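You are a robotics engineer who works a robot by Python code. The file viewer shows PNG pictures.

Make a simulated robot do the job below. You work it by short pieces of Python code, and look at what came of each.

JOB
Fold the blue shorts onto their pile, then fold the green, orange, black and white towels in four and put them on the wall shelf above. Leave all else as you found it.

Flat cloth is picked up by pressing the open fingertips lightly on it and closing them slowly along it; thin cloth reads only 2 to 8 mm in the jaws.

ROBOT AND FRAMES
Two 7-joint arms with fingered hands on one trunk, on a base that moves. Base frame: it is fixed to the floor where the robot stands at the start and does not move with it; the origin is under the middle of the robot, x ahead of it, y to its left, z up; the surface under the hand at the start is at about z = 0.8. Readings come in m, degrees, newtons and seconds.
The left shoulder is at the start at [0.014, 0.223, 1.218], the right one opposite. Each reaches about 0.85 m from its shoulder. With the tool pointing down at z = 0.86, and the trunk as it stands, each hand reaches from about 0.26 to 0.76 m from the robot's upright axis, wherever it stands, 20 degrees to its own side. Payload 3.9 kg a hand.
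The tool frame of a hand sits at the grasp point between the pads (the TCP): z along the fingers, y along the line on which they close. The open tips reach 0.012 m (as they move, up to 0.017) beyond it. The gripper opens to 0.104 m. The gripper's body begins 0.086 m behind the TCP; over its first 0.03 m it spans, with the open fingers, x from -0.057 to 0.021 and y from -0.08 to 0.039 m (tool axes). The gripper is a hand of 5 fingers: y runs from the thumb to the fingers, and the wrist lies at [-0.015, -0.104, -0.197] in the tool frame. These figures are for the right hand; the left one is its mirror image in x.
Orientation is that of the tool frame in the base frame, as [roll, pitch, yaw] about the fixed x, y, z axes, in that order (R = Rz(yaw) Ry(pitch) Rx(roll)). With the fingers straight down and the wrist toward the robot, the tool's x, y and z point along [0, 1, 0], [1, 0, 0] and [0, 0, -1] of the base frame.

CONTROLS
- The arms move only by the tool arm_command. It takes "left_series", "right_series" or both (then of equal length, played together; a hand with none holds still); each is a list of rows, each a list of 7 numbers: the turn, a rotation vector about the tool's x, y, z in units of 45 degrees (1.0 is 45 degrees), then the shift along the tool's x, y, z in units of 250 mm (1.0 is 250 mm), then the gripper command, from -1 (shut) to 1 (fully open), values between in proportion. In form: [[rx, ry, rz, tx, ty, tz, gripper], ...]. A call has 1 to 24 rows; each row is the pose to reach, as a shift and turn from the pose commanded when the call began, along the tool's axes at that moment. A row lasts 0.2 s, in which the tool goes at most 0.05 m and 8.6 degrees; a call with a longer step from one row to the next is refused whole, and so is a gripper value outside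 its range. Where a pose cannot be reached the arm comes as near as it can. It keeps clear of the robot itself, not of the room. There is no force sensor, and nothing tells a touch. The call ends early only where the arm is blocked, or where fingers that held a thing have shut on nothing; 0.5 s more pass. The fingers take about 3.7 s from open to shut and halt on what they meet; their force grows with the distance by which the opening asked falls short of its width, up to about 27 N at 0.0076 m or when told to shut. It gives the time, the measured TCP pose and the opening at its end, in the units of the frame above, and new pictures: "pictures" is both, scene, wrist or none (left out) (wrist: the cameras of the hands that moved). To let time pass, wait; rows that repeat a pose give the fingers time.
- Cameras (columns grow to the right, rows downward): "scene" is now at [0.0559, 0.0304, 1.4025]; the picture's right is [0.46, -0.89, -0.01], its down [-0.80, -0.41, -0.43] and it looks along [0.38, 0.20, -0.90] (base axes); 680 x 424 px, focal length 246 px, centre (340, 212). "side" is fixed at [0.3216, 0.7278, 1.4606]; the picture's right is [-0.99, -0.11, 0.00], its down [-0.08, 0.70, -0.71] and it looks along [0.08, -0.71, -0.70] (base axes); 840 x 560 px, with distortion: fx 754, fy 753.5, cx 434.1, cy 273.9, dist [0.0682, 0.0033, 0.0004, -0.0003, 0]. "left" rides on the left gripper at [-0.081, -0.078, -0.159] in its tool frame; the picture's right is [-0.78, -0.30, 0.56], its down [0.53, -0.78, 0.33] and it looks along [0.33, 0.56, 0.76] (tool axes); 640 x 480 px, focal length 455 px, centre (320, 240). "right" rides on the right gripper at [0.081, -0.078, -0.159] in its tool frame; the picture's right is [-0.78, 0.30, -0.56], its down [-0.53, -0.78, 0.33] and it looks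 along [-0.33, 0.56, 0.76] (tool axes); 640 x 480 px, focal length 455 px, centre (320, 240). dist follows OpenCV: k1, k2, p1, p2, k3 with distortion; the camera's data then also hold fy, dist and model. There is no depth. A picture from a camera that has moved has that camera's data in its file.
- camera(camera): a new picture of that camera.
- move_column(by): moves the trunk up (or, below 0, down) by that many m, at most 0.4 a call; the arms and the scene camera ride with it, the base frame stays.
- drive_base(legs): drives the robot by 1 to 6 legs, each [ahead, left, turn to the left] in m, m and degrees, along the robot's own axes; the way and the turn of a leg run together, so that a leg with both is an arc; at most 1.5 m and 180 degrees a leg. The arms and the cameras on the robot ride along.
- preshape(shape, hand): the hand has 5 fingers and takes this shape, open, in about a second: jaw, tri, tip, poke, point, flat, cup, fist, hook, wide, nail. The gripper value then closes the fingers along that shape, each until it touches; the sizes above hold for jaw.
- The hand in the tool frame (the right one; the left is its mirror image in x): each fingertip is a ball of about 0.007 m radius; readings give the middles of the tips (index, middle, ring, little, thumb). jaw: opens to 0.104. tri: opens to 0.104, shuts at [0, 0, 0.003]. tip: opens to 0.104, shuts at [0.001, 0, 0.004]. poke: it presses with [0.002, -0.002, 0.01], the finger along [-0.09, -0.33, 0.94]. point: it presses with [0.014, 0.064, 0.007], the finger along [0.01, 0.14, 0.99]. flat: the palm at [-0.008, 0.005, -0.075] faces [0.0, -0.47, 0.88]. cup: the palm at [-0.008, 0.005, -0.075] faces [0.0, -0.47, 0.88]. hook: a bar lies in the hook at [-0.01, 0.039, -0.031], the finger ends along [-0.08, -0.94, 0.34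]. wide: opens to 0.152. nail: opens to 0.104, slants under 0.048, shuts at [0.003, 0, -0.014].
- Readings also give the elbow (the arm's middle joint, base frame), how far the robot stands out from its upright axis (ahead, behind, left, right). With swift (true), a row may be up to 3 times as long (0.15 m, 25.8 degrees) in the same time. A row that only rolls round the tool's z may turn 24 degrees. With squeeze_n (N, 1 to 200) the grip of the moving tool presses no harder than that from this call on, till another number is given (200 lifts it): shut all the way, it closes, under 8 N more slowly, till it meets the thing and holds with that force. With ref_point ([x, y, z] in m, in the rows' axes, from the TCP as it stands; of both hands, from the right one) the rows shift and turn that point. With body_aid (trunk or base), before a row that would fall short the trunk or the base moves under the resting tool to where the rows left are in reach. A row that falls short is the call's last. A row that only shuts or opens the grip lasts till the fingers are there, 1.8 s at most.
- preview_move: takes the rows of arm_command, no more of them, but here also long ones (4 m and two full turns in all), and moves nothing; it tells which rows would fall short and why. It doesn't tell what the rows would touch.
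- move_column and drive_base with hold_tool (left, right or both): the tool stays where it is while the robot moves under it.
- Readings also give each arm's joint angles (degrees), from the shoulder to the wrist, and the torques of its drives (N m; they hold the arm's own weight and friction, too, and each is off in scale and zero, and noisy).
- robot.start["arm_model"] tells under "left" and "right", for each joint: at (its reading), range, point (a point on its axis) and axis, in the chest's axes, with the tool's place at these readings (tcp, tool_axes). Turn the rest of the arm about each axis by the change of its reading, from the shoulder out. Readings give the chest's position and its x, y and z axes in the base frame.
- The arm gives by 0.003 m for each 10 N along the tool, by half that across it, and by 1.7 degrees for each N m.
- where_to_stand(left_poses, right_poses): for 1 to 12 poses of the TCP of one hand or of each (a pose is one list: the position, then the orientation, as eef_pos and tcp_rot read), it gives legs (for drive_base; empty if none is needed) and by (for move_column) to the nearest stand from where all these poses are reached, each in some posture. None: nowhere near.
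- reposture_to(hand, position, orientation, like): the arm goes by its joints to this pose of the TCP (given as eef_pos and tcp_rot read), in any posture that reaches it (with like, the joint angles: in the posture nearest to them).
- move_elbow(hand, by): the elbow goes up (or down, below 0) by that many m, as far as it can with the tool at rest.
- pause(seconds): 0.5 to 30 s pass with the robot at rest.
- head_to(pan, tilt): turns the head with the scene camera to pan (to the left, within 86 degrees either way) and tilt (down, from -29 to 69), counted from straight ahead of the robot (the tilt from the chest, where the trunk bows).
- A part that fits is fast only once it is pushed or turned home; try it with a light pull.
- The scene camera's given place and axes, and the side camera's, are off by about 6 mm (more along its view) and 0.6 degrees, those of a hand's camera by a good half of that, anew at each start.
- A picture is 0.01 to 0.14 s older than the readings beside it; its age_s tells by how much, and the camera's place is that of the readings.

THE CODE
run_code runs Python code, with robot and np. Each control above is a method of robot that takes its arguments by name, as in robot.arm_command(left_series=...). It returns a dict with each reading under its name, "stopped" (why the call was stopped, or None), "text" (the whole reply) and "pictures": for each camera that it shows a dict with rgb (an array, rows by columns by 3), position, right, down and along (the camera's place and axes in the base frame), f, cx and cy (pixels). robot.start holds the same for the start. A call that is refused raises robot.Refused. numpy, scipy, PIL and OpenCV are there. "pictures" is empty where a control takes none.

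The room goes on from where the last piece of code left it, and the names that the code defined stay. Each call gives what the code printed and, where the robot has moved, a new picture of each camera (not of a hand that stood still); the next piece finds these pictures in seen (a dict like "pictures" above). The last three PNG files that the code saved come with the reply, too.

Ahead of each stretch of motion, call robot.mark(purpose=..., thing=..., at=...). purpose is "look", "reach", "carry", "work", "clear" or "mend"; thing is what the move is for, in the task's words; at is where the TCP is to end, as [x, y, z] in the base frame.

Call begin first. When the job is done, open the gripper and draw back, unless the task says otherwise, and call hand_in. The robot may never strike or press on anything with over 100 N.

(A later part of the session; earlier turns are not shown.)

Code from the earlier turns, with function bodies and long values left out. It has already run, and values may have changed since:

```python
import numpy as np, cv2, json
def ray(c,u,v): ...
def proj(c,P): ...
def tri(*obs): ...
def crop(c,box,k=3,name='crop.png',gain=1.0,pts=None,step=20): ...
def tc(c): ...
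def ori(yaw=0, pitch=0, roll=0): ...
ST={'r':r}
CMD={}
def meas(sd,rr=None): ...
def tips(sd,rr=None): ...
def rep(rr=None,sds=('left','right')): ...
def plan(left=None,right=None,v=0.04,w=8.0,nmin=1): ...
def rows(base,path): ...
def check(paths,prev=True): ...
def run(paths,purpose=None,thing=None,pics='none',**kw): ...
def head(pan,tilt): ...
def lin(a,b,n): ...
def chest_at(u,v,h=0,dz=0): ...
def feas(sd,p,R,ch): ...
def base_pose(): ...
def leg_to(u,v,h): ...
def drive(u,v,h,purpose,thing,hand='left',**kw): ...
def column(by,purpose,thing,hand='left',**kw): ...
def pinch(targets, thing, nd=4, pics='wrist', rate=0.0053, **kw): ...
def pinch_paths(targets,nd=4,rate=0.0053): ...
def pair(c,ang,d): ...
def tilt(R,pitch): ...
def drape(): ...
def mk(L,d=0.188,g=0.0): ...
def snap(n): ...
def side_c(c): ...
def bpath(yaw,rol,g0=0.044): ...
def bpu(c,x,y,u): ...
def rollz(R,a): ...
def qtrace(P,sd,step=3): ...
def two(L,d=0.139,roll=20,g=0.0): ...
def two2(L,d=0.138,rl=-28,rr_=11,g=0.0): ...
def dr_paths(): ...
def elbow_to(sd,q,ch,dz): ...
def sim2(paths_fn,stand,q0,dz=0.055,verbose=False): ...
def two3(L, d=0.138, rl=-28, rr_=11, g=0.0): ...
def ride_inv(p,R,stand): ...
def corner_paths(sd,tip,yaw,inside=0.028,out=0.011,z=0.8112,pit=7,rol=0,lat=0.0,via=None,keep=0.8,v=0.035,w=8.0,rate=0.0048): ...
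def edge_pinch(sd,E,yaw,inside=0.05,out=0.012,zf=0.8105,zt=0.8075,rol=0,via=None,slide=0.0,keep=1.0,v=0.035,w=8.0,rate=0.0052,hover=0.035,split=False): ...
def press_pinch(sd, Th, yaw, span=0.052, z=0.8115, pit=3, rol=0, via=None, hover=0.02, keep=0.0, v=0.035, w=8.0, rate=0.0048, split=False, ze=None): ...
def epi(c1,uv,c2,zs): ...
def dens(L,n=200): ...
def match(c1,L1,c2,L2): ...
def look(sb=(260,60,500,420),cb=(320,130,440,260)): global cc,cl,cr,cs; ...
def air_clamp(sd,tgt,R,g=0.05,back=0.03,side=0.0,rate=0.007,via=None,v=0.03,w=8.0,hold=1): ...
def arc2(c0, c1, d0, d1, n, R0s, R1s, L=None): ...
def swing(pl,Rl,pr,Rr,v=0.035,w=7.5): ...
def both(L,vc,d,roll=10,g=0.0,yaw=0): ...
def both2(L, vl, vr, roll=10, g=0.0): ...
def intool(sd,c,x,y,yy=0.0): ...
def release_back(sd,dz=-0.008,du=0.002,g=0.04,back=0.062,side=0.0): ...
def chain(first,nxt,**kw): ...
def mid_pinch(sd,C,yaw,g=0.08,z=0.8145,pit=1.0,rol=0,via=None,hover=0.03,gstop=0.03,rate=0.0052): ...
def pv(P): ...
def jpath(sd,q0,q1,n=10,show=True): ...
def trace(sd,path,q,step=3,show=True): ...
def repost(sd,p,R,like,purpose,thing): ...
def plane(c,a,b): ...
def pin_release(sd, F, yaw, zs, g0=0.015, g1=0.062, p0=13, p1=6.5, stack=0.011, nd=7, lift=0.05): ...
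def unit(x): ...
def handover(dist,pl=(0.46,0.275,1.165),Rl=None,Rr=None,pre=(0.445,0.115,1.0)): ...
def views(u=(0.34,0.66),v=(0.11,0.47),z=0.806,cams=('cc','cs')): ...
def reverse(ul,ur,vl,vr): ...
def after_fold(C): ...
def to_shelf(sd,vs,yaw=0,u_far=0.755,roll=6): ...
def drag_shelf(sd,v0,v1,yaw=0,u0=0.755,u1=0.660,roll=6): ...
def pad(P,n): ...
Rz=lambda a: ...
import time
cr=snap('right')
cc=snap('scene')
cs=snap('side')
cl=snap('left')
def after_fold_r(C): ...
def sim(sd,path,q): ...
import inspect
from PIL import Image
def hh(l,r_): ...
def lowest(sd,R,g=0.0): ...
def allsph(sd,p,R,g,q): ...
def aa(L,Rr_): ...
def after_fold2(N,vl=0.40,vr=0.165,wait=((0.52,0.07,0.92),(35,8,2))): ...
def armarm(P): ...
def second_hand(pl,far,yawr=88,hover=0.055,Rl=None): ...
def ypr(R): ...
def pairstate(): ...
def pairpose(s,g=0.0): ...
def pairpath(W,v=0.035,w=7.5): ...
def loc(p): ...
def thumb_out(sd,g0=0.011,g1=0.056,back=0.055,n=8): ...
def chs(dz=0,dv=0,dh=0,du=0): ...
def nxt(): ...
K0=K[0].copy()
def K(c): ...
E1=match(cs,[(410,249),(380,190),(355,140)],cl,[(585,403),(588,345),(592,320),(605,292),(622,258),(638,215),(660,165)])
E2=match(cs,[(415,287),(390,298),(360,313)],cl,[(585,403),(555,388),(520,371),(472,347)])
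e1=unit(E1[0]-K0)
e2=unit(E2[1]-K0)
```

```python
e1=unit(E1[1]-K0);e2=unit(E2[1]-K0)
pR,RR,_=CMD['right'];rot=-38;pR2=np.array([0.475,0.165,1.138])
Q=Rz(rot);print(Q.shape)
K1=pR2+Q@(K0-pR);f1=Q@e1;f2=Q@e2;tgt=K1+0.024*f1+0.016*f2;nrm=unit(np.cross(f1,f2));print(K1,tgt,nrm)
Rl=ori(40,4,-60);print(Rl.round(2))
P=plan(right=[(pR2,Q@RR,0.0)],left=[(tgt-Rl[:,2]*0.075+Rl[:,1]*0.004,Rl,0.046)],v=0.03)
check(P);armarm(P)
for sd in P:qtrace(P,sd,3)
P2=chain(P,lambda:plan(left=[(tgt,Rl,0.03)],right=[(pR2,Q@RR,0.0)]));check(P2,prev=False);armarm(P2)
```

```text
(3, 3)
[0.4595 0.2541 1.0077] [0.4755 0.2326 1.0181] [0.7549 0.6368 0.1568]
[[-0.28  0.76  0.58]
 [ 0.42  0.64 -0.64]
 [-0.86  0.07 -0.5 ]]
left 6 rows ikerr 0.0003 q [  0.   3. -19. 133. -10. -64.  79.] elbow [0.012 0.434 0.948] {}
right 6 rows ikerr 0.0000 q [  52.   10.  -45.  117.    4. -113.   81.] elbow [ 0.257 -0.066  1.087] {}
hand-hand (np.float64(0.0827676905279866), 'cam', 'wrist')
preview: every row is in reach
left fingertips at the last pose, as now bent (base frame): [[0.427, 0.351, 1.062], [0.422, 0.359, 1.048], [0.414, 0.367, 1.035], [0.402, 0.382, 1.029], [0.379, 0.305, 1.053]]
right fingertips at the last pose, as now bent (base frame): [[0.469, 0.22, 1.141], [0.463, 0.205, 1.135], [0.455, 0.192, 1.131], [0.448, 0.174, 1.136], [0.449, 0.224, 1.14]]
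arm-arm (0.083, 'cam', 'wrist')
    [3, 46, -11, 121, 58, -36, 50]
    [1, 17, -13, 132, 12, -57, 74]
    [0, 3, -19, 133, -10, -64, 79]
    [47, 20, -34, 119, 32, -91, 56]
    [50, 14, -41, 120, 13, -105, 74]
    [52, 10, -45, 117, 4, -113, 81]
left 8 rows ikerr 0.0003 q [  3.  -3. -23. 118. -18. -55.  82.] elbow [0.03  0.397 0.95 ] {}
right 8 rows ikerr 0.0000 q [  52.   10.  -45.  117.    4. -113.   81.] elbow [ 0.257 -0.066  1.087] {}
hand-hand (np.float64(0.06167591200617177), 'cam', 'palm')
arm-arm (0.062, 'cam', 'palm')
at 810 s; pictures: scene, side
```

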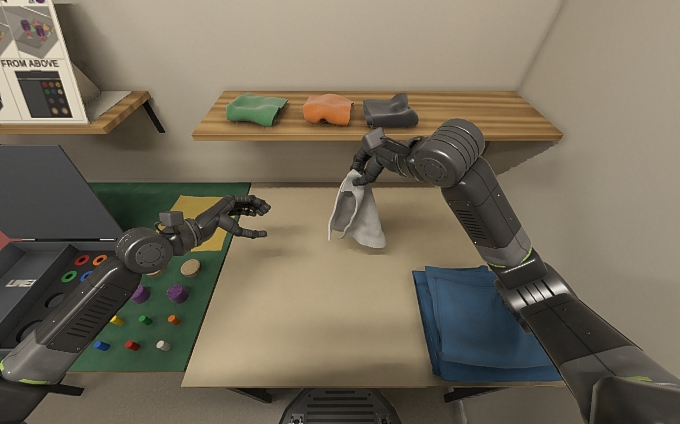

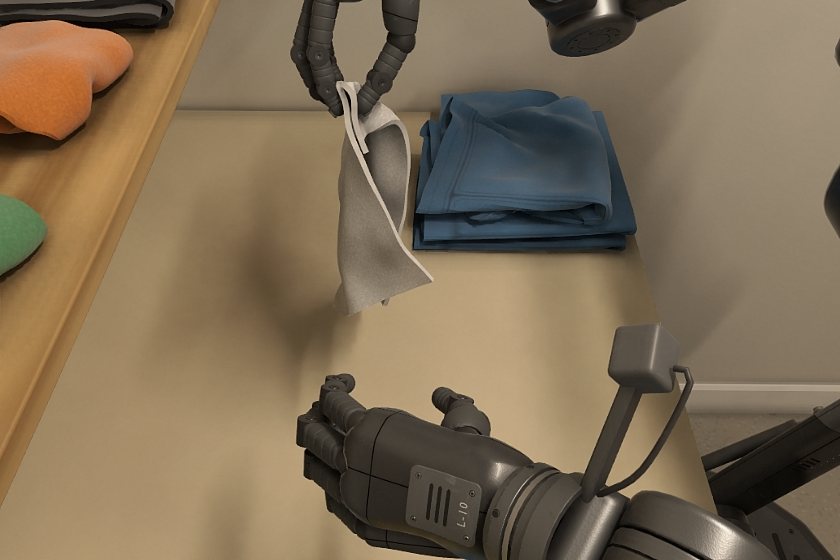

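```python
P=plan(right=[(pR2,ori(-28,15,24),0.0)],left=[(tgt+[0.006,0,0]-Rl[:,2]*0.08+Rl[:,1]*0.004,Rl,0.046)],v=0.022,w=5)
check(P,prev=False)
r=run(P,'reach','white towel',main='left');rep()
time.sleep(1.5)
look(sb=(250,60,480,400),cb=(270,130,410,290))
crop(cl,(200,130,600,480),2.2,'b.png',gain=1.4)
```

```text
left 9 rows ikerr 0.0000 q [  1.   4. -18. 132.  -9. -64.  79.] elbow [0.017 0.438 0.948] {}
right 9 rows ikerr 0.0000 q [  50.   11.  -47.  119.   -0. -110.   79.] elbow [ 0.25  -0.07   1.078] {}
hand-hand (np.float64(0.06761075688597548), 'cam', 'cam')
t 812.2 stopped None base [-0.0154  0.1982] 0.2 chest [-0.0466  0.1999  1.2748]
  left p [0.439  0.2857 1.0596] err [ 0.0012 -0.0008  0.0013] rot err 0.4 gap 0.0462 elbow [0.0263 0.455  0.951 ]
    q [2.6, 6.9, -20.3, 132.6, -9.8, -65.7, 83.4] tq [9.71, -0.6, 0.97, 7.27, -0.37, 1.56, 0.01]
  right p [0.4746 0.1647 1.1397] err [-0.0004 -0.0003  0.0017] rot err 0.3 gap 0.0146 elbow [ 0.2522 -0.0729  1.081 ]
    q [50.8, 11.2, -47.2, 119.4, 0.4, -110.1, 79.2] tq [12.9, -0.71, 4.27, 2.98, -0.84, 0.68, -0.1]
at 813 s; pictures: scene, right, left, side, a.png, c.png, b.png
```

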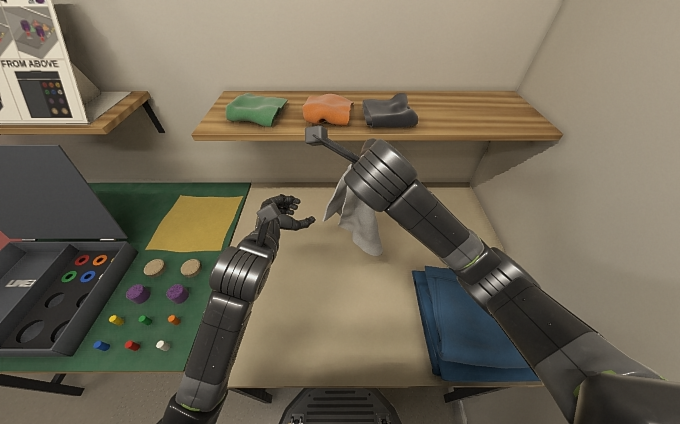

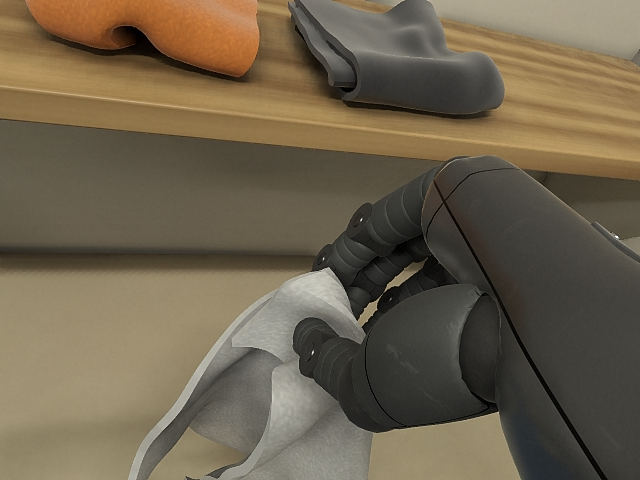

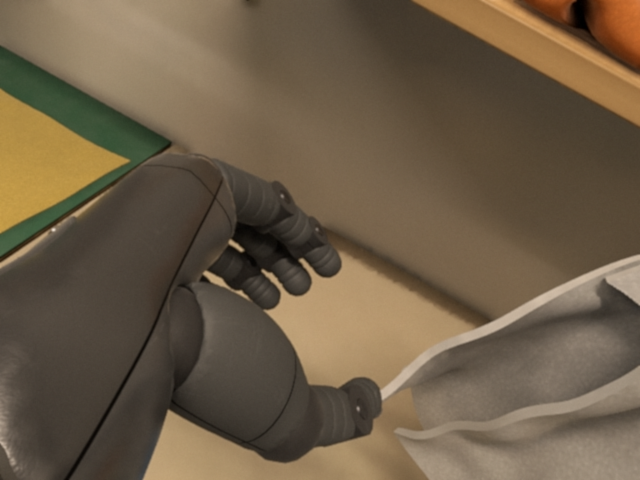

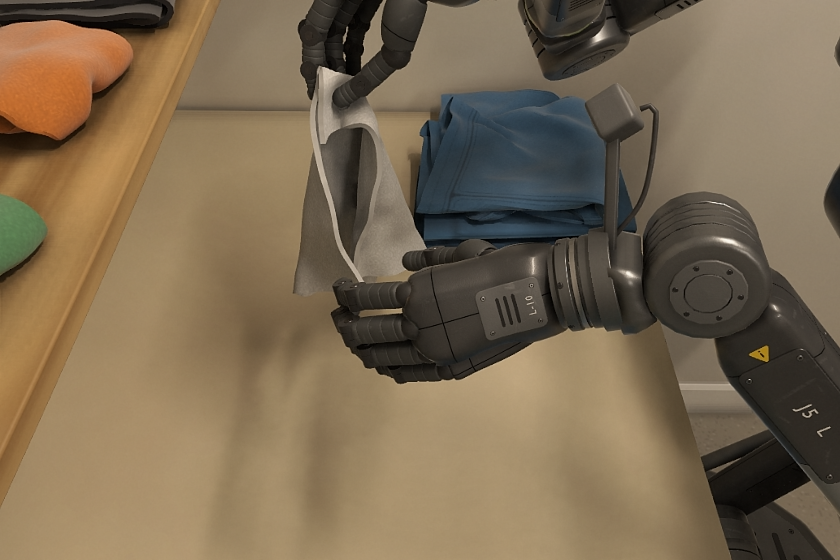

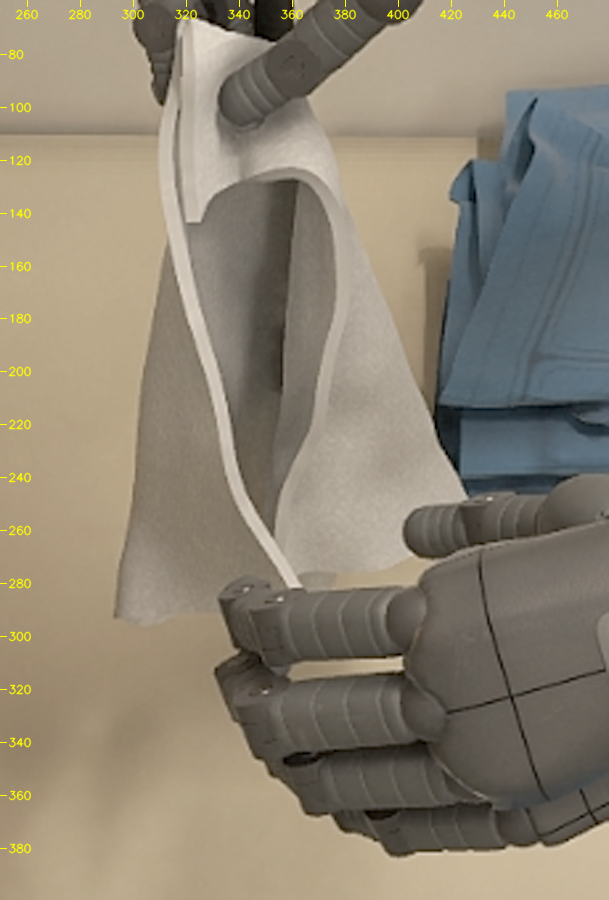

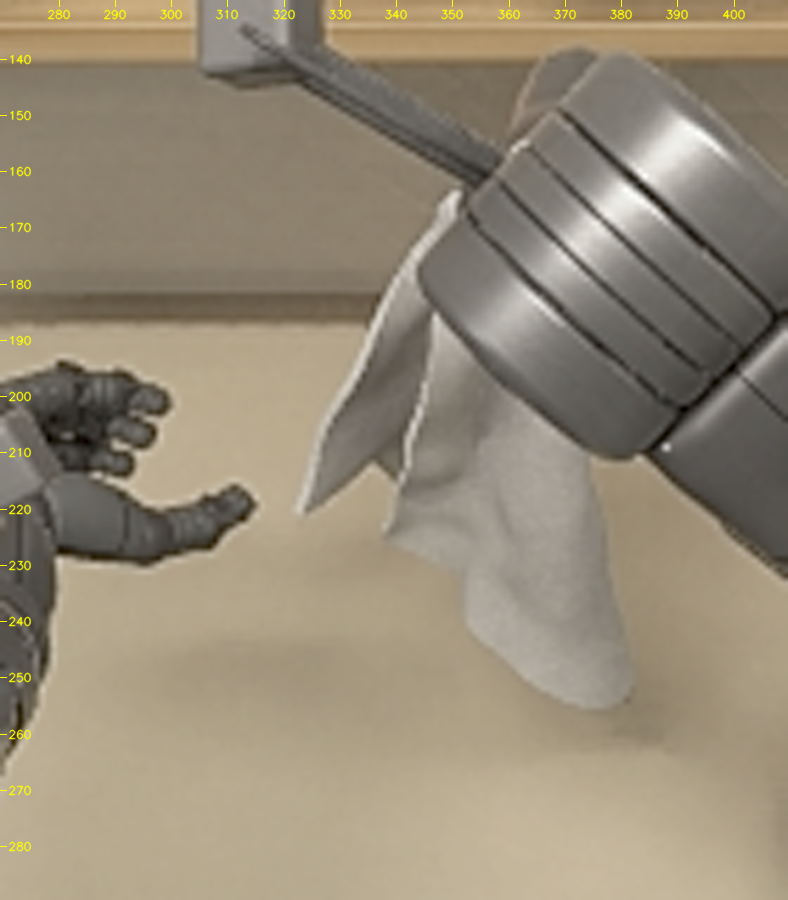

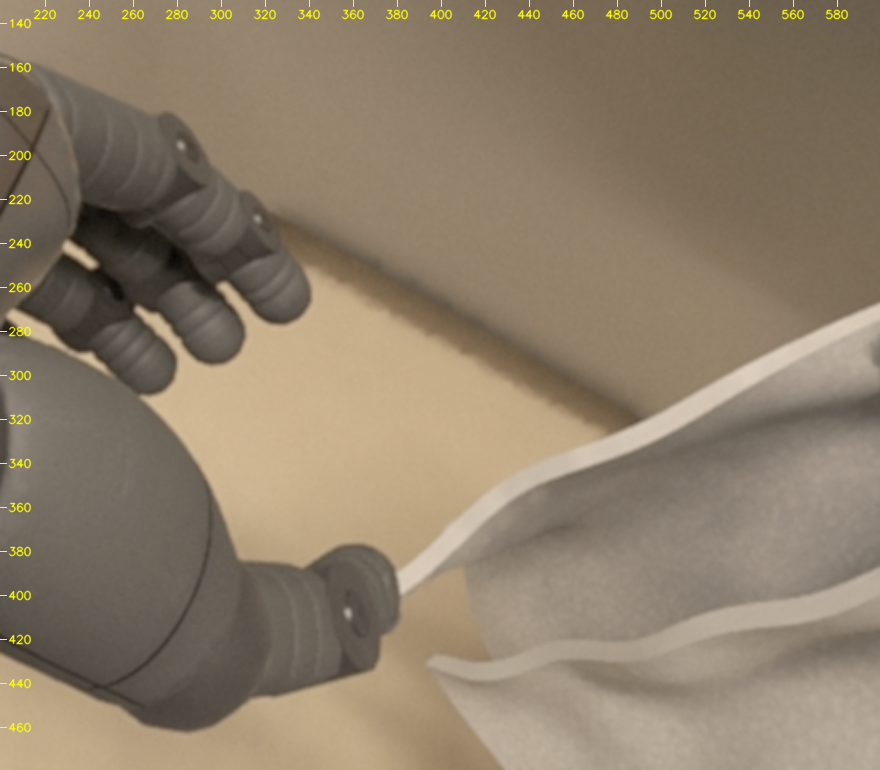

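```python
tp=tips('left');print('thumb',tp[4],proj(cc,tp[4]),proj(cs,tp[4]),proj(cl,tp[4]))
print('kink',tri((cl,437,350),(cs,338,240),(cc,327.5,205)))
for s_ in (0,0.5,1,1.5):
    print(tri((cl,381-15*s_,395+13*s_),(cs,361+5*s_,281+8*s_),(cc,323,221)))
E=match(cs,[(361,281),(348,260),(335,230),(325,190)],cl,[(370,404),(381,395),(410,369),(437,350),(490,327),(545,295),(600,272),(640,258)])
print('e2 end',tri((cs,295,293),(cl,412,388),(cc,336,212)))
print('other corner',tri((cl,396,431),(cc,338,224),(cr,186,478)))
```

```text
thumb [0.4173 0.2641 1.0561] [311.826  219.0984] [412.5253 262.294 ] [353.3974 397.4429]
kink (array([0.476 , 0.2287, 1.0446]), [0.0014, 0.0036, 0.0036])
(array([0.4588, 0.2401, 1.0086]), [0.0029, 0.0037, 0.0064])
(array([0.4576, 0.2411, 1.0056]), [0.0013, 0.0027, 0.0036])
(array([0.4563, 0.2421, 1.0027]), [0.002, 0.0018, 0.0013])
(array([0.4549, 0.2433, 0.9999]), [0.0039, 0.001, 0.003])
(361, 281) (array([0.462 , 0.2374, 1.0091]), [0.0001, 0.0001])
(348, 260) (array([0.4717, 0.2318, 1.0278]), [0.0003, 0.0003])
(335, 230) (array([0.4814, 0.2203, 1.0514]), [0.0001, 0.0001])
(325, 190) (array([0.4875, 0.2075, 1.0828]), [0.0002, 0.0002])
e2 end (array([0.5229, 0.2063, 0.9614]), [0.0044, 0.0077, 0.0057])
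other corner (array([0.4805, 0.2057, 0.9607]), [0.0005, 0.0005, 0.0006])
at 813 s; pictures: none, as the robot has not moved
```

```python
O=match(cs,[(357,255),(369,222),(378,180)],cl,[(396,431),(420,435),(455,426),(490,425),(530,411),(570,404),(600,392),(640,370)])
K0=np.array([0.4565,0.242,1.003]);e1=unit([0.49,-0.33,0.81]);e2=unit([0.77,-0.42,-0.49]);nrm=unit(np.cross(e1,e2))
tgt=K0+0.024*e1+0.018*e2;Rl=ori(50,3,-60)
print(tgt,((O-tgt)@Rl).round(3),((K0-tgt)@Rl).round(3))
P={'left':air_clamp('left',tgt,Rl,g=0.04,back=0.03,side=0.005)}
check(P);armarm(P);qtrace(P,'left',3)
```

```text
(357, 255) (array([0.4688, 0.1955, 1.    ]), [0.0003, 0.0003])
(369, 222) (array([0.4559, 0.1925, 1.0354]), [0.0002, 0.0002])
(378, 180) (array([0.4462, 0.1885, 1.078 ]), [0.0001, 0.0001])
[0.482  0.2266 1.0136] [[ 0.005 -0.033  0.014]
 [-0.022 -0.042 -0.01 ]
 [-0.057 -0.049 -0.036]] [ 0.024 -0.005 -0.02 ]
left 10 rows ikerr 0.0000 q [  4.  -8. -27. 115. -35. -58.  94.] elbow [0.03  0.368 0.954] {}
preview: every row is in reach
left fingertips at the last pose, as now bent (base frame): [[0.475, 0.303, 1.019], [0.469, 0.308, 1.005], [0.461, 0.315, 0.992], [0.445, 0.328, 0.986], [0.439, 0.254, 1.012]]
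arm-arm (0.036, 'cam', 'palm')
    [2, 3, -23, 129, -18, -64, 86]
    [4, -8, -26, 115, -34, -58, 94]
    [4, -8, -26, 115, -35, -58, 94]
    [4, -8, -27, 115, -35, -58, 94]
at 813 s; pictures: scene, side
```

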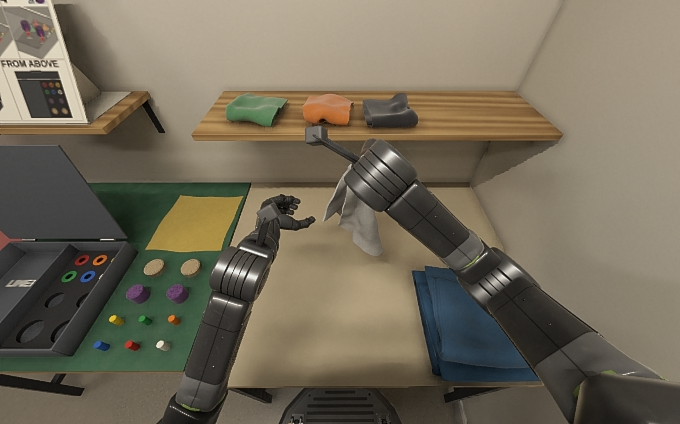

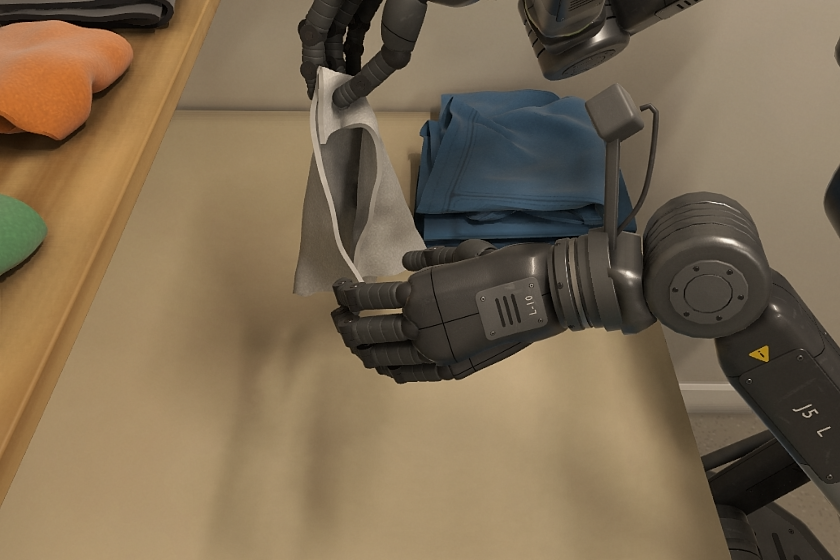

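```python
r=run(P,'reach','white towel',squeeze_n=12);rep()
look(sb=(250,60,480,400),cb=(270,130,410,290))
crop(cl,(200,130,600,480),2.2,'b.png',gain=1.4)
```

```text
t 817.9 stopped None base [-0.0154  0.1982] 0.2 chest [-0.0462  0.1997  1.2744]
  left p [0.4831 0.2255 1.0145] err [ 0.0011 -0.0011  0.0009] rot err 0.2 gap 0.0078 elbow [0.1027 0.4712 0.97  ]
    q [17.4, 11.0, -44.3, 114.8, -30.0, -72.6, 117.4] tq [13.65, -3.11, 2.94, 7.78, -1.03, 1.14, -0.09]
  right p [0.4754 0.1649 1.1393] err [ 0.0004 -0.0001  0.0013] rot err 0.3 gap 0.0146 elbow [ 0.2522 -0.0729  1.081 ]
    q [50.8, 11.2, -47.2, 119.2, 0.4, -110.1, 79.2] tq [12.86, -1.28, 4.46, 3.18, -0.87, 0.62, -0.07]
at 818 s; pictures: scene, left, side, a.png, c.png, b.png
```

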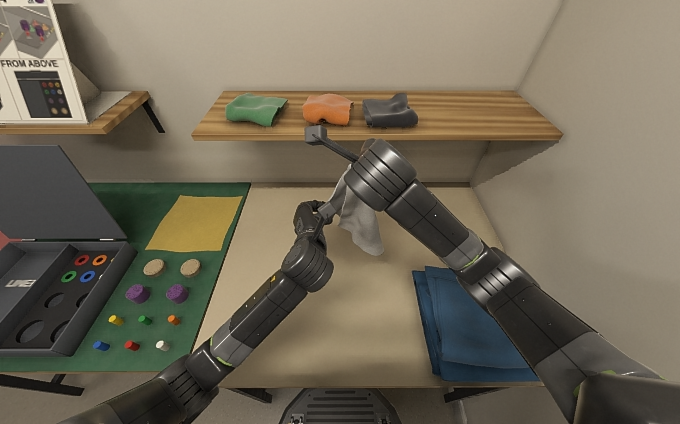

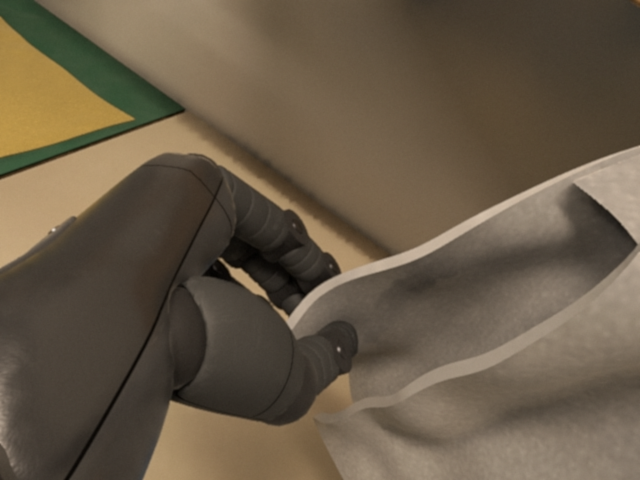

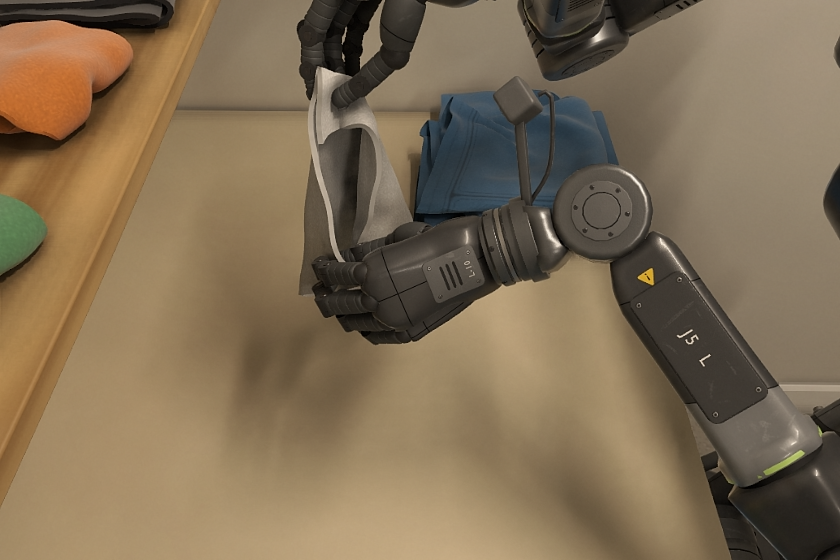

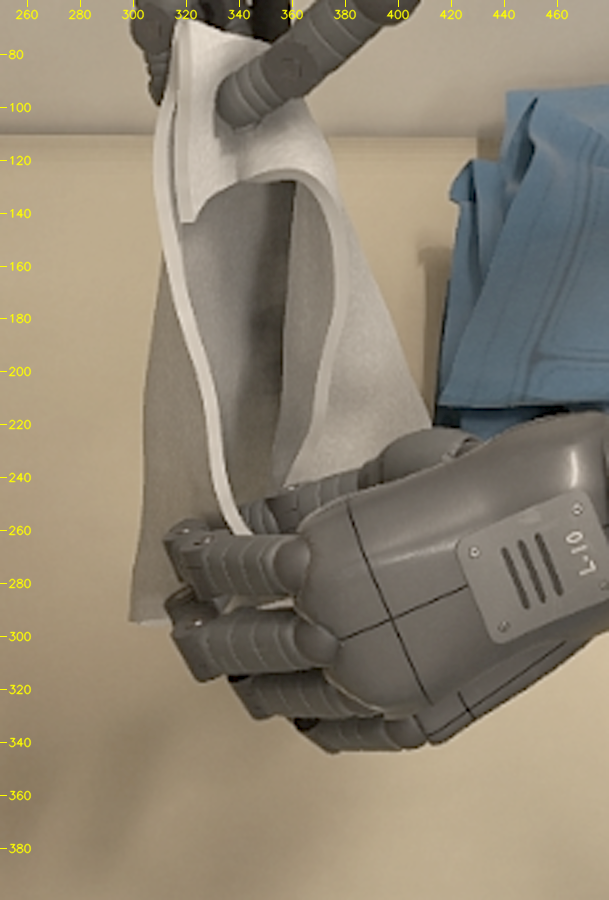

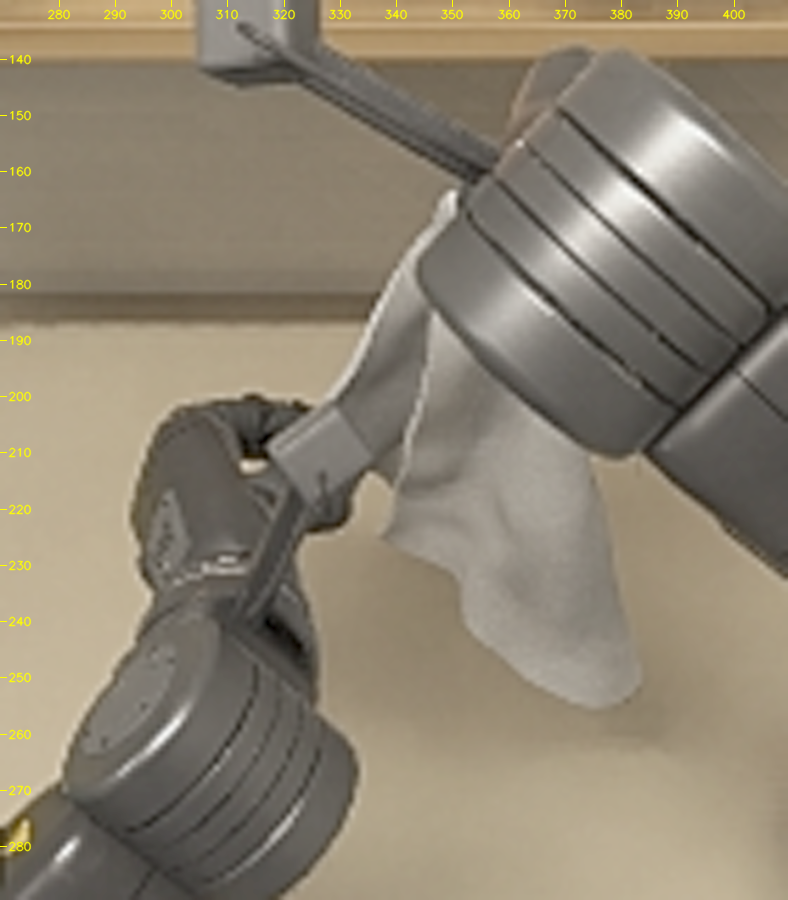

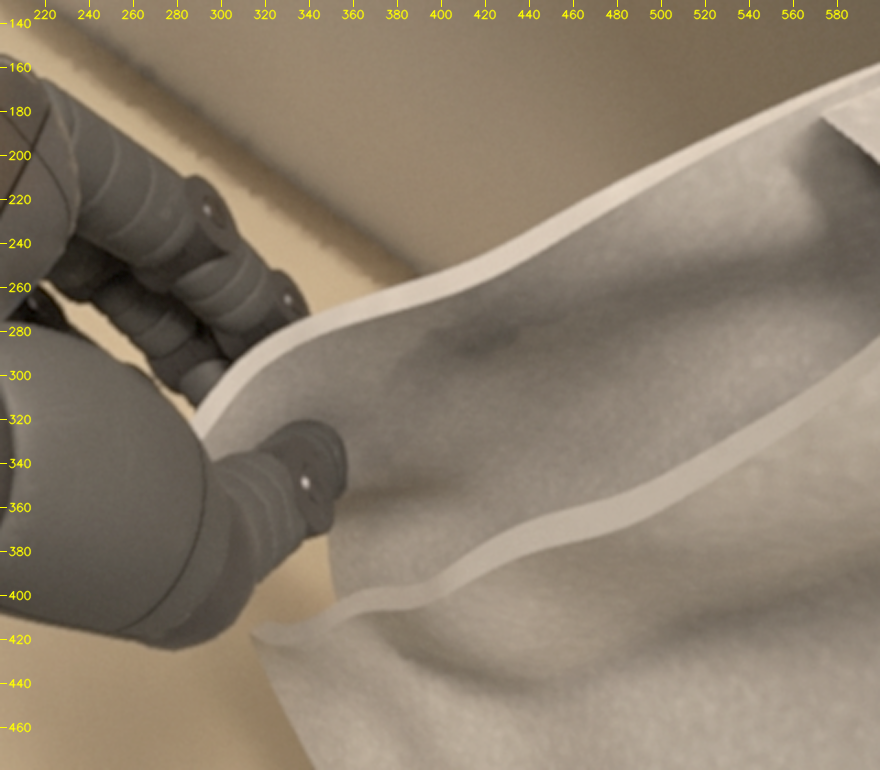

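```python
P,P2=handover(0.135,Rl=ori(-92,12,55),Rr=ori(10,8,55),pre=(0.44,0.115,1.0))
check(P);armarm(P)
for sd in P:qtrace(P,sd,3);print(sim(sd,P[sd],ST['r'][sd+'_joint angles']))
print([np.round(ypr(x[1])).tolist() for x in P['left'][::3]])
```

```text
left 25 rows ikerr 0.0003 q [  99.   56. -102.  127.   33.  -24.    5.] elbow [0.189 0.683 1.302] {}
right 25 rows ikerr 0.0003 q [ 28.  27. -31. 109.  58. -50.  44.] elbow [ 0.148 -0.163  1.021] {'pile': (0.071, 'elbow')}
hand-hand (np.float64(0.04047277006543323), 'cam', 'palm')
preview: every row is in reach
left fingertips at the last pose, as now bent (base frame): [[0.426, 0.316, 1.162], [0.436, 0.32, 1.175], [0.443, 0.328, 1.188], [0.44, 0.33, 1.209], [0.426, 0.333, 1.163]]
right fingertips at the last pose, as now bent (base frame): [[0.439, 0.259, 1.062], [0.444, 0.249, 1.048], [0.446, 0.238, 1.037], [0.453, 0.221, 1.032], [0.424, 0.249, 1.058]]
arm-arm (0.04, 'cam', 'palm')
    [18, 13, -45, 115, -30, -71, 116]
    [20, 21, -47, 118, -29, -67, 109]
    [24, 30, -50, 122, -26, -61, 99]
    [31, 40, -55, 124, -22, -54, 88]
    [40, 49, -60, 127, -15, -45, 74]
    [54, 55, -69, 128, -5, -37, 57]
    [70, 58, -80, 128, 9, -30, 38]
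    [86, 58, -92, 127, 22, -26, 19]
    [99, 56, -102, 127, 33, -24, 5]
(array([  99.,   56., -102.,  127.,   33.,  -24.,    5.]), array([0.189, 0.683, 1.302]), 'vmin', np.float64(0.483), 'margin', 16)
    [50, 12, -47, 120, 1, -109, 79]
    [47, 15, -43, 122, 6, -104, 78]
    [42, 19, -38, 125, 12, -96, 76]
    [37, 23, -34, 125, 19, -87, 73]
    [33, 25, -31, 124, 27, -76, 68]
    [30, 27, -29, 121, 35, -66, 63]
    [28, 28, -29, 117, 44, -58, 56]
    [28, 28, -30, 112, 52, -53, 50]
    [28, 27, -31, 109, 58, -50, 44]
(array([ 28.,  27., -31., 109.,  58., -50.,  44.]), array([ 0.148, -0.163,  1.021]), 'vmin', np.float64(-0.168), 'margin', 6)
[[48.0, 6.0, -59.0], [40.0, 17.0, -54.0], [28.0, 31.0, -45.0], [8.0, 42.0, -29.0], [-21.0, 48.0, -3.0], [-51.0, 44.0, 23.0], [-72.0, 34.0, 41.0], [-84.0, 22.0, 50.0], [-92.0, 12.0, 55.0]]
at 818 s; pictures: scene, side
```

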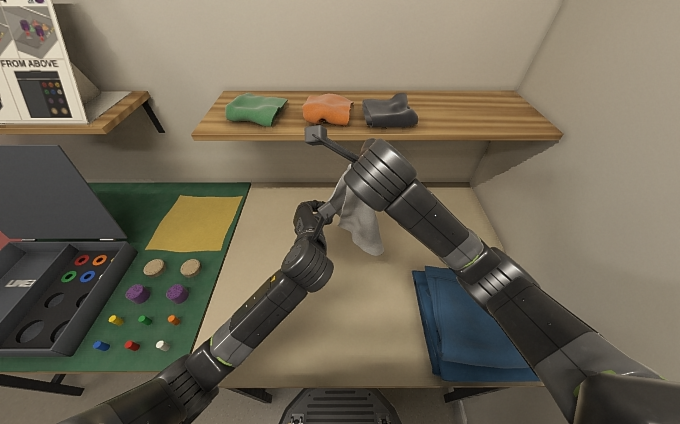

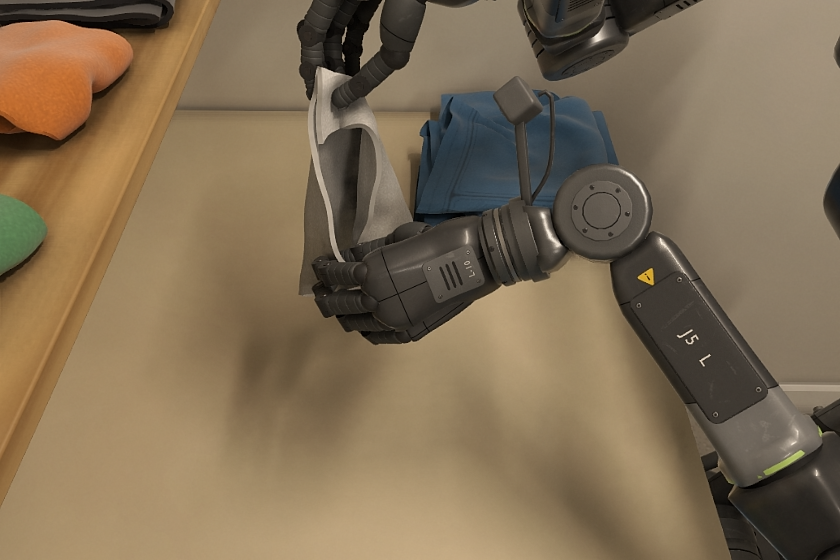

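```python
r=run(P,'work','white towel',main='left')
if not r['stopped']: r=run(P2,'reach','white towel')
rep();time.sleep(1.5)
look(sb=(230,100,500,460),cb=(270,130,410,290))
crop(cr,(0,60,420,480),2.1,'b.png',gain=1.4)
```

```text
t 826.4 stopped None base [-0.0154  0.1982] 0.2 chest [-0.046   0.1997  1.2745]
  left p [0.4617 0.275  1.1661] err [0.0017 0.     0.0011] rot err 0.3 gap 0.0062 elbow [0.1892 0.6846 1.299 ]
    q [98.0, 56.3, -100.9, 126.6, 34.0, -24.5, 4.2] tq [17.06, -2.01, 8.17, -0.52, -0.53, 0.86, 0.05]
  right p [0.4403 0.1154 1.0014] err [0.0003 0.0004 0.0014] rot err 0.3 gap 0.0412 elbow [ 0.1198 -0.1973  1.028 ]
    q [23.6, 33.5, -25.1, 91.2, 100.8, -55.2, 11.5] tq [11.12, 4.52, 4.58, 5.78, 0.71, 0.44, -0.06]
at 828 s; pictures: scene, right, left, side, a.png, c.png, b.png
```

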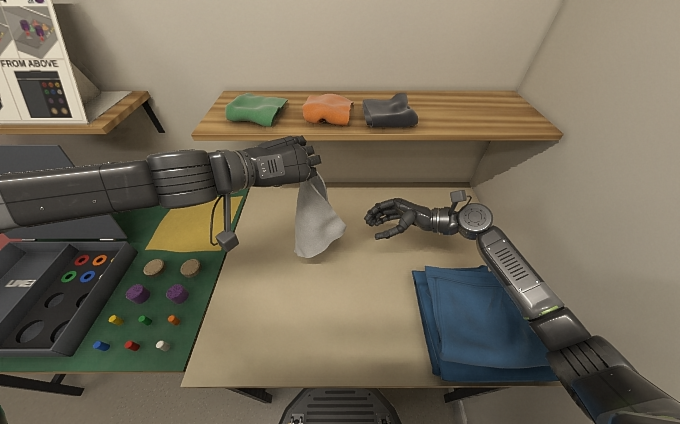

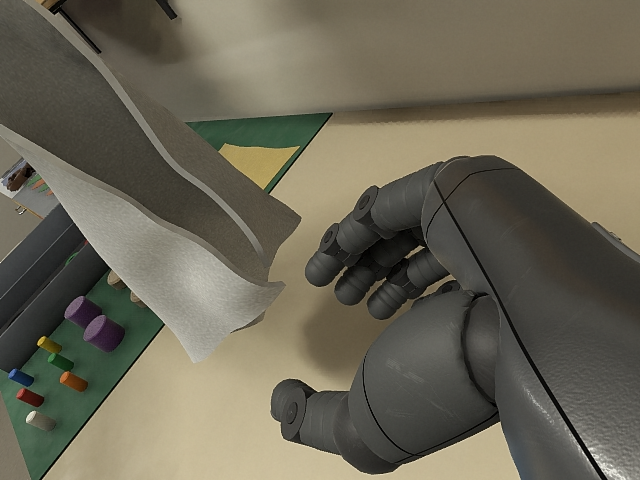

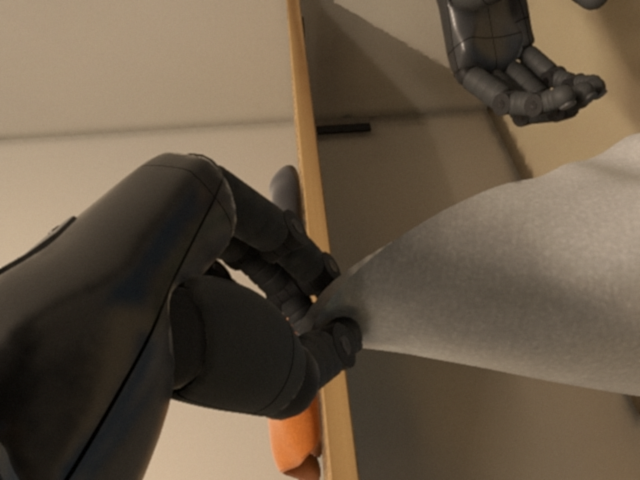

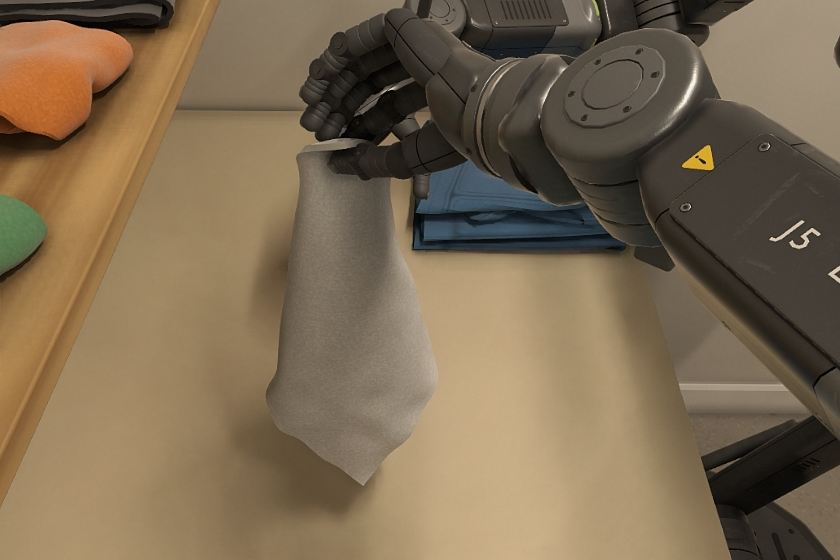

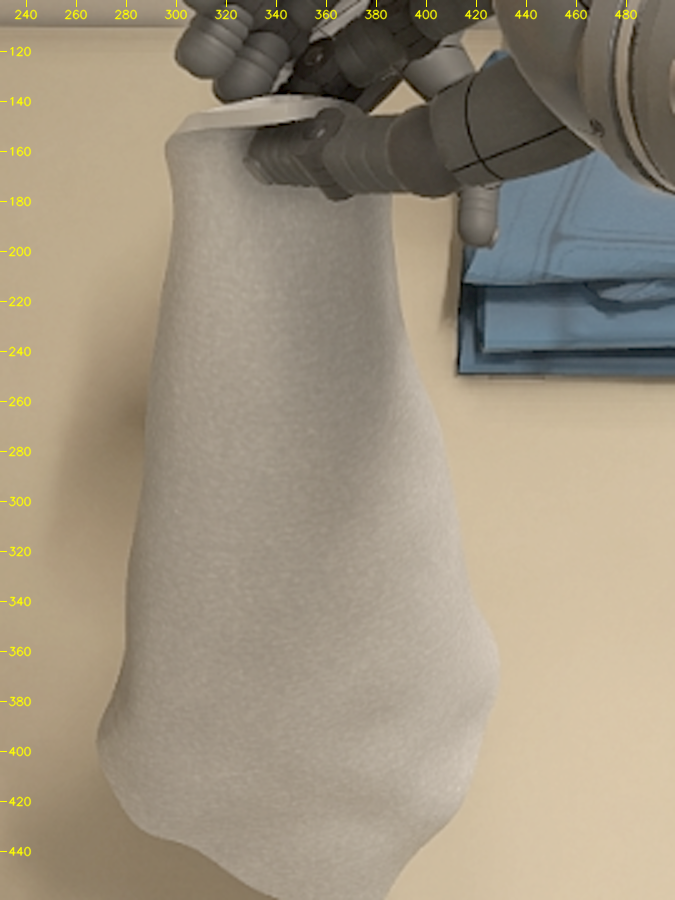

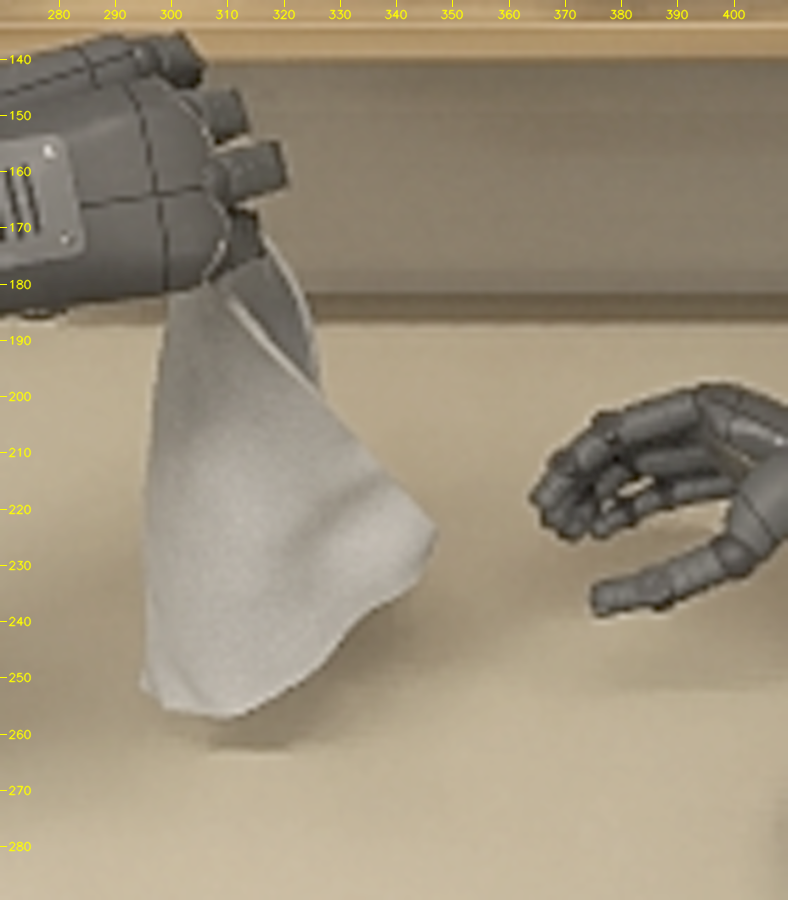

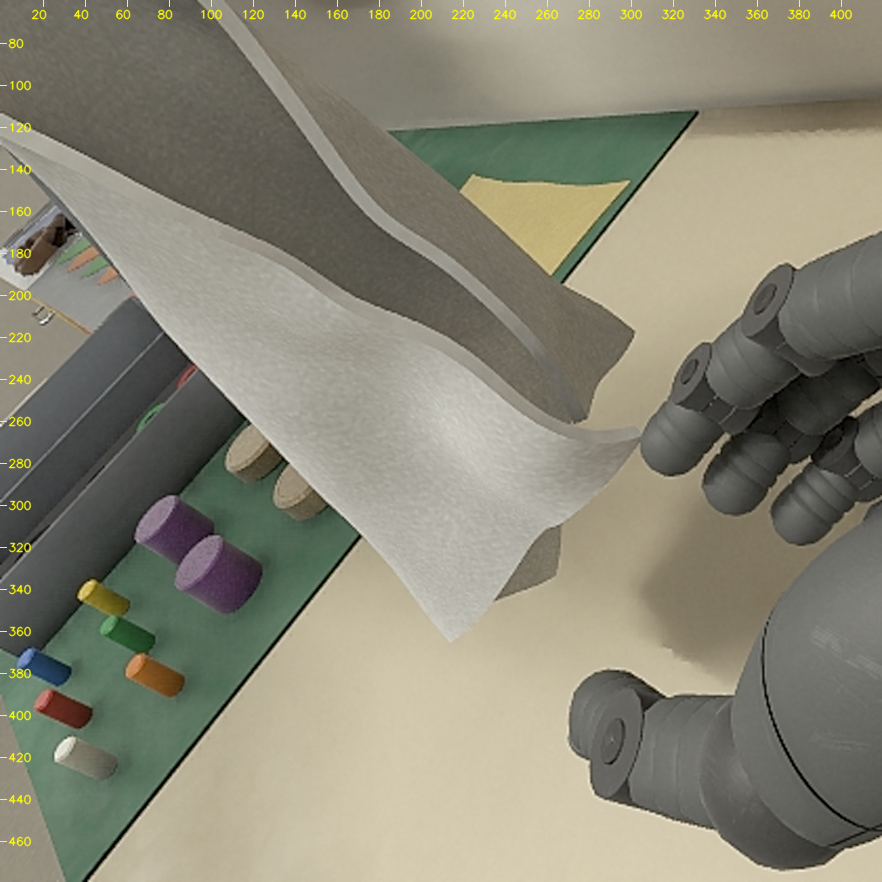

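```python
ims=[]
for i in range(4):
    time.sleep(0.55);c_=snap('right');ims.append(c_['rgb'][150:400,130:360])
Image.fromarray(np.hstack(ims)).save('a.png')
look(sb=None,cb=(280,170,380,270))
crop(cr,(100,130,380,410),3.2,'b.png',gain=1.4)
```

```text
at 833 s; pictures: a.png, c.png, b.png
```

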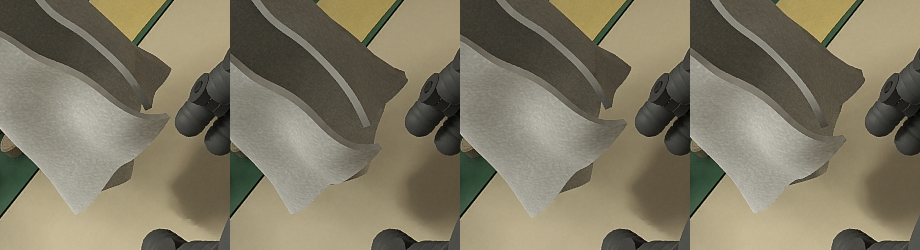

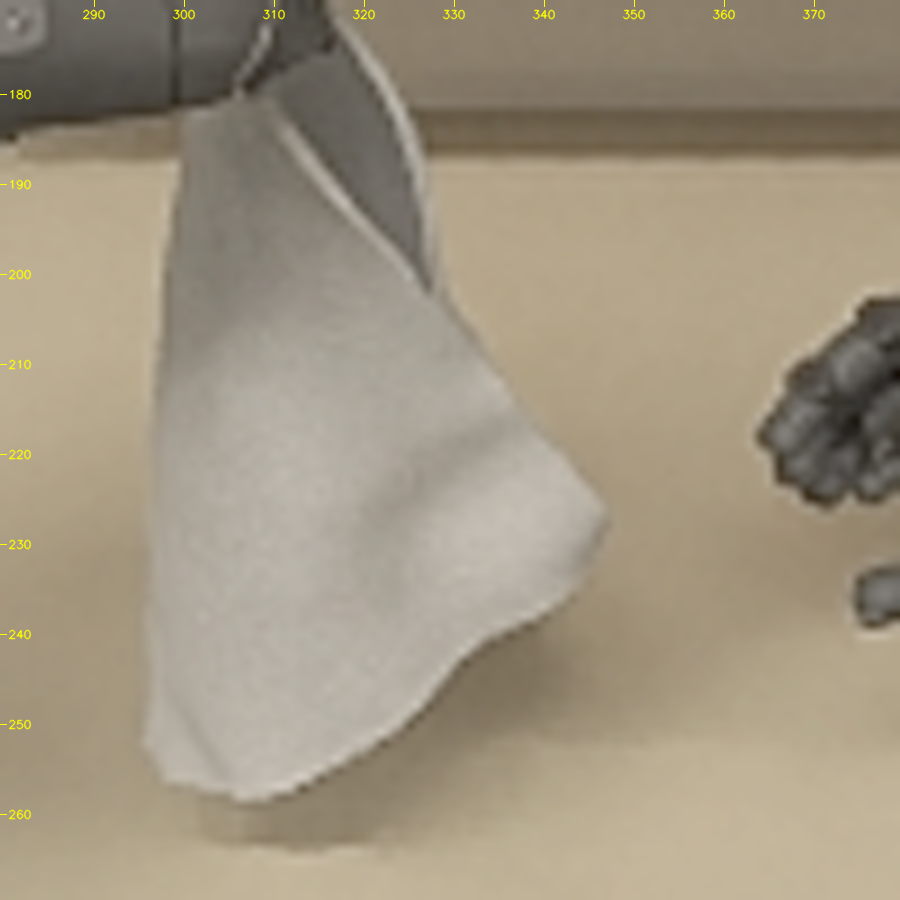

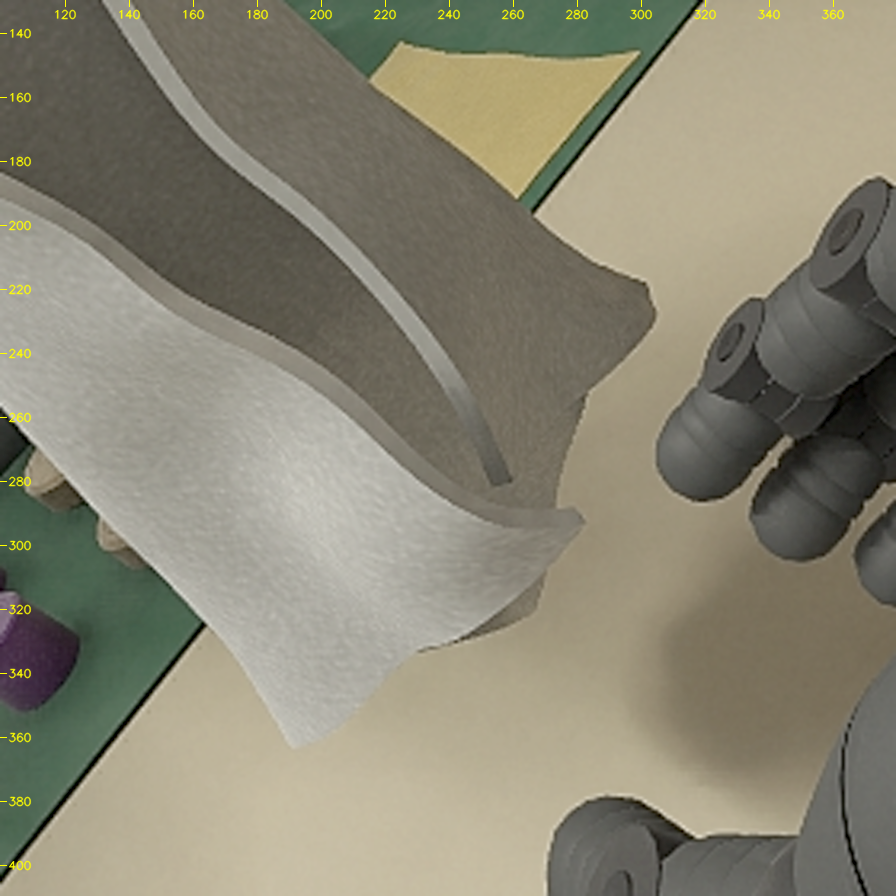

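```python
k=tri((cr,281,292),(cc,347,227));print(k)
E1=match(cc,[(342,221),(336,213),(327,201.5),(312,185)],cr,[(281,291),(255,291),(235,280),(200,250),(160,224),(100,190),(50,160),(0,130),(-80,80)])
E2=match(cc,[(343,235),(332,241.5),(320,253),(308,258)],cr,[(281,292),(262,315),(245,329),(228,334),(210,353),(192,363)])
p,R=meas('right')
for x,y in ((257,280),(236,240),(200,200),(165,170)):
    d_=ray(cr,x,y);o=cr['position'];print('far edge',[ (o+d_*t).round(3).tolist() for t in (0.26,0.29,0.32)])
```

```text
(array([0.4578, 0.1815, 0.9739]), [0.0019, 0.0019])
(342, 221) (array([0.4455, 0.1955, 1.0164]), [0.0004, 0.0004])
(336, 213) (array([0.4428, 0.2098, 1.0487]), [0.0002, 0.0002])
(327, 201.5) (array([0.4363, 0.2289, 1.0932]), [0.0002, 0.0002])
(312, 185) (array([0.4299, 0.2568, 1.1473]), [0.0001, 0.0001])
(343, 235) (array([0.4405, 0.1926, 0.9652]), [0.0, 0.0])
(332, 241.5) (array([0.4337, 0.2214, 0.946 ]), [0.0001, 0.0001])
(320, 253) (array([0.4034, 0.2518, 0.9378]), [0.0001, 0.0001])
(308, 258) (array([0.4031, 0.285 , 0.9139]), [0.0, 0.0])
far edge [[0.453, 0.187, 0.987], [0.458, 0.211, 0.97], [0.464, 0.235, 0.953]]
far edge [[0.464, 0.197, 1.008], [0.47, 0.223, 0.993], [0.477, 0.248, 0.978]]
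far edge [[0.469, 0.21, 1.034], [0.476, 0.236, 1.023], [0.483, 0.263, 1.011]]
far edge [[0.469, 0.218, 1.057], [0.476, 0.246, 1.047], [0.483, 0.273, 1.038]]
at 833 s; pictures: none, as the robot has not moved
```

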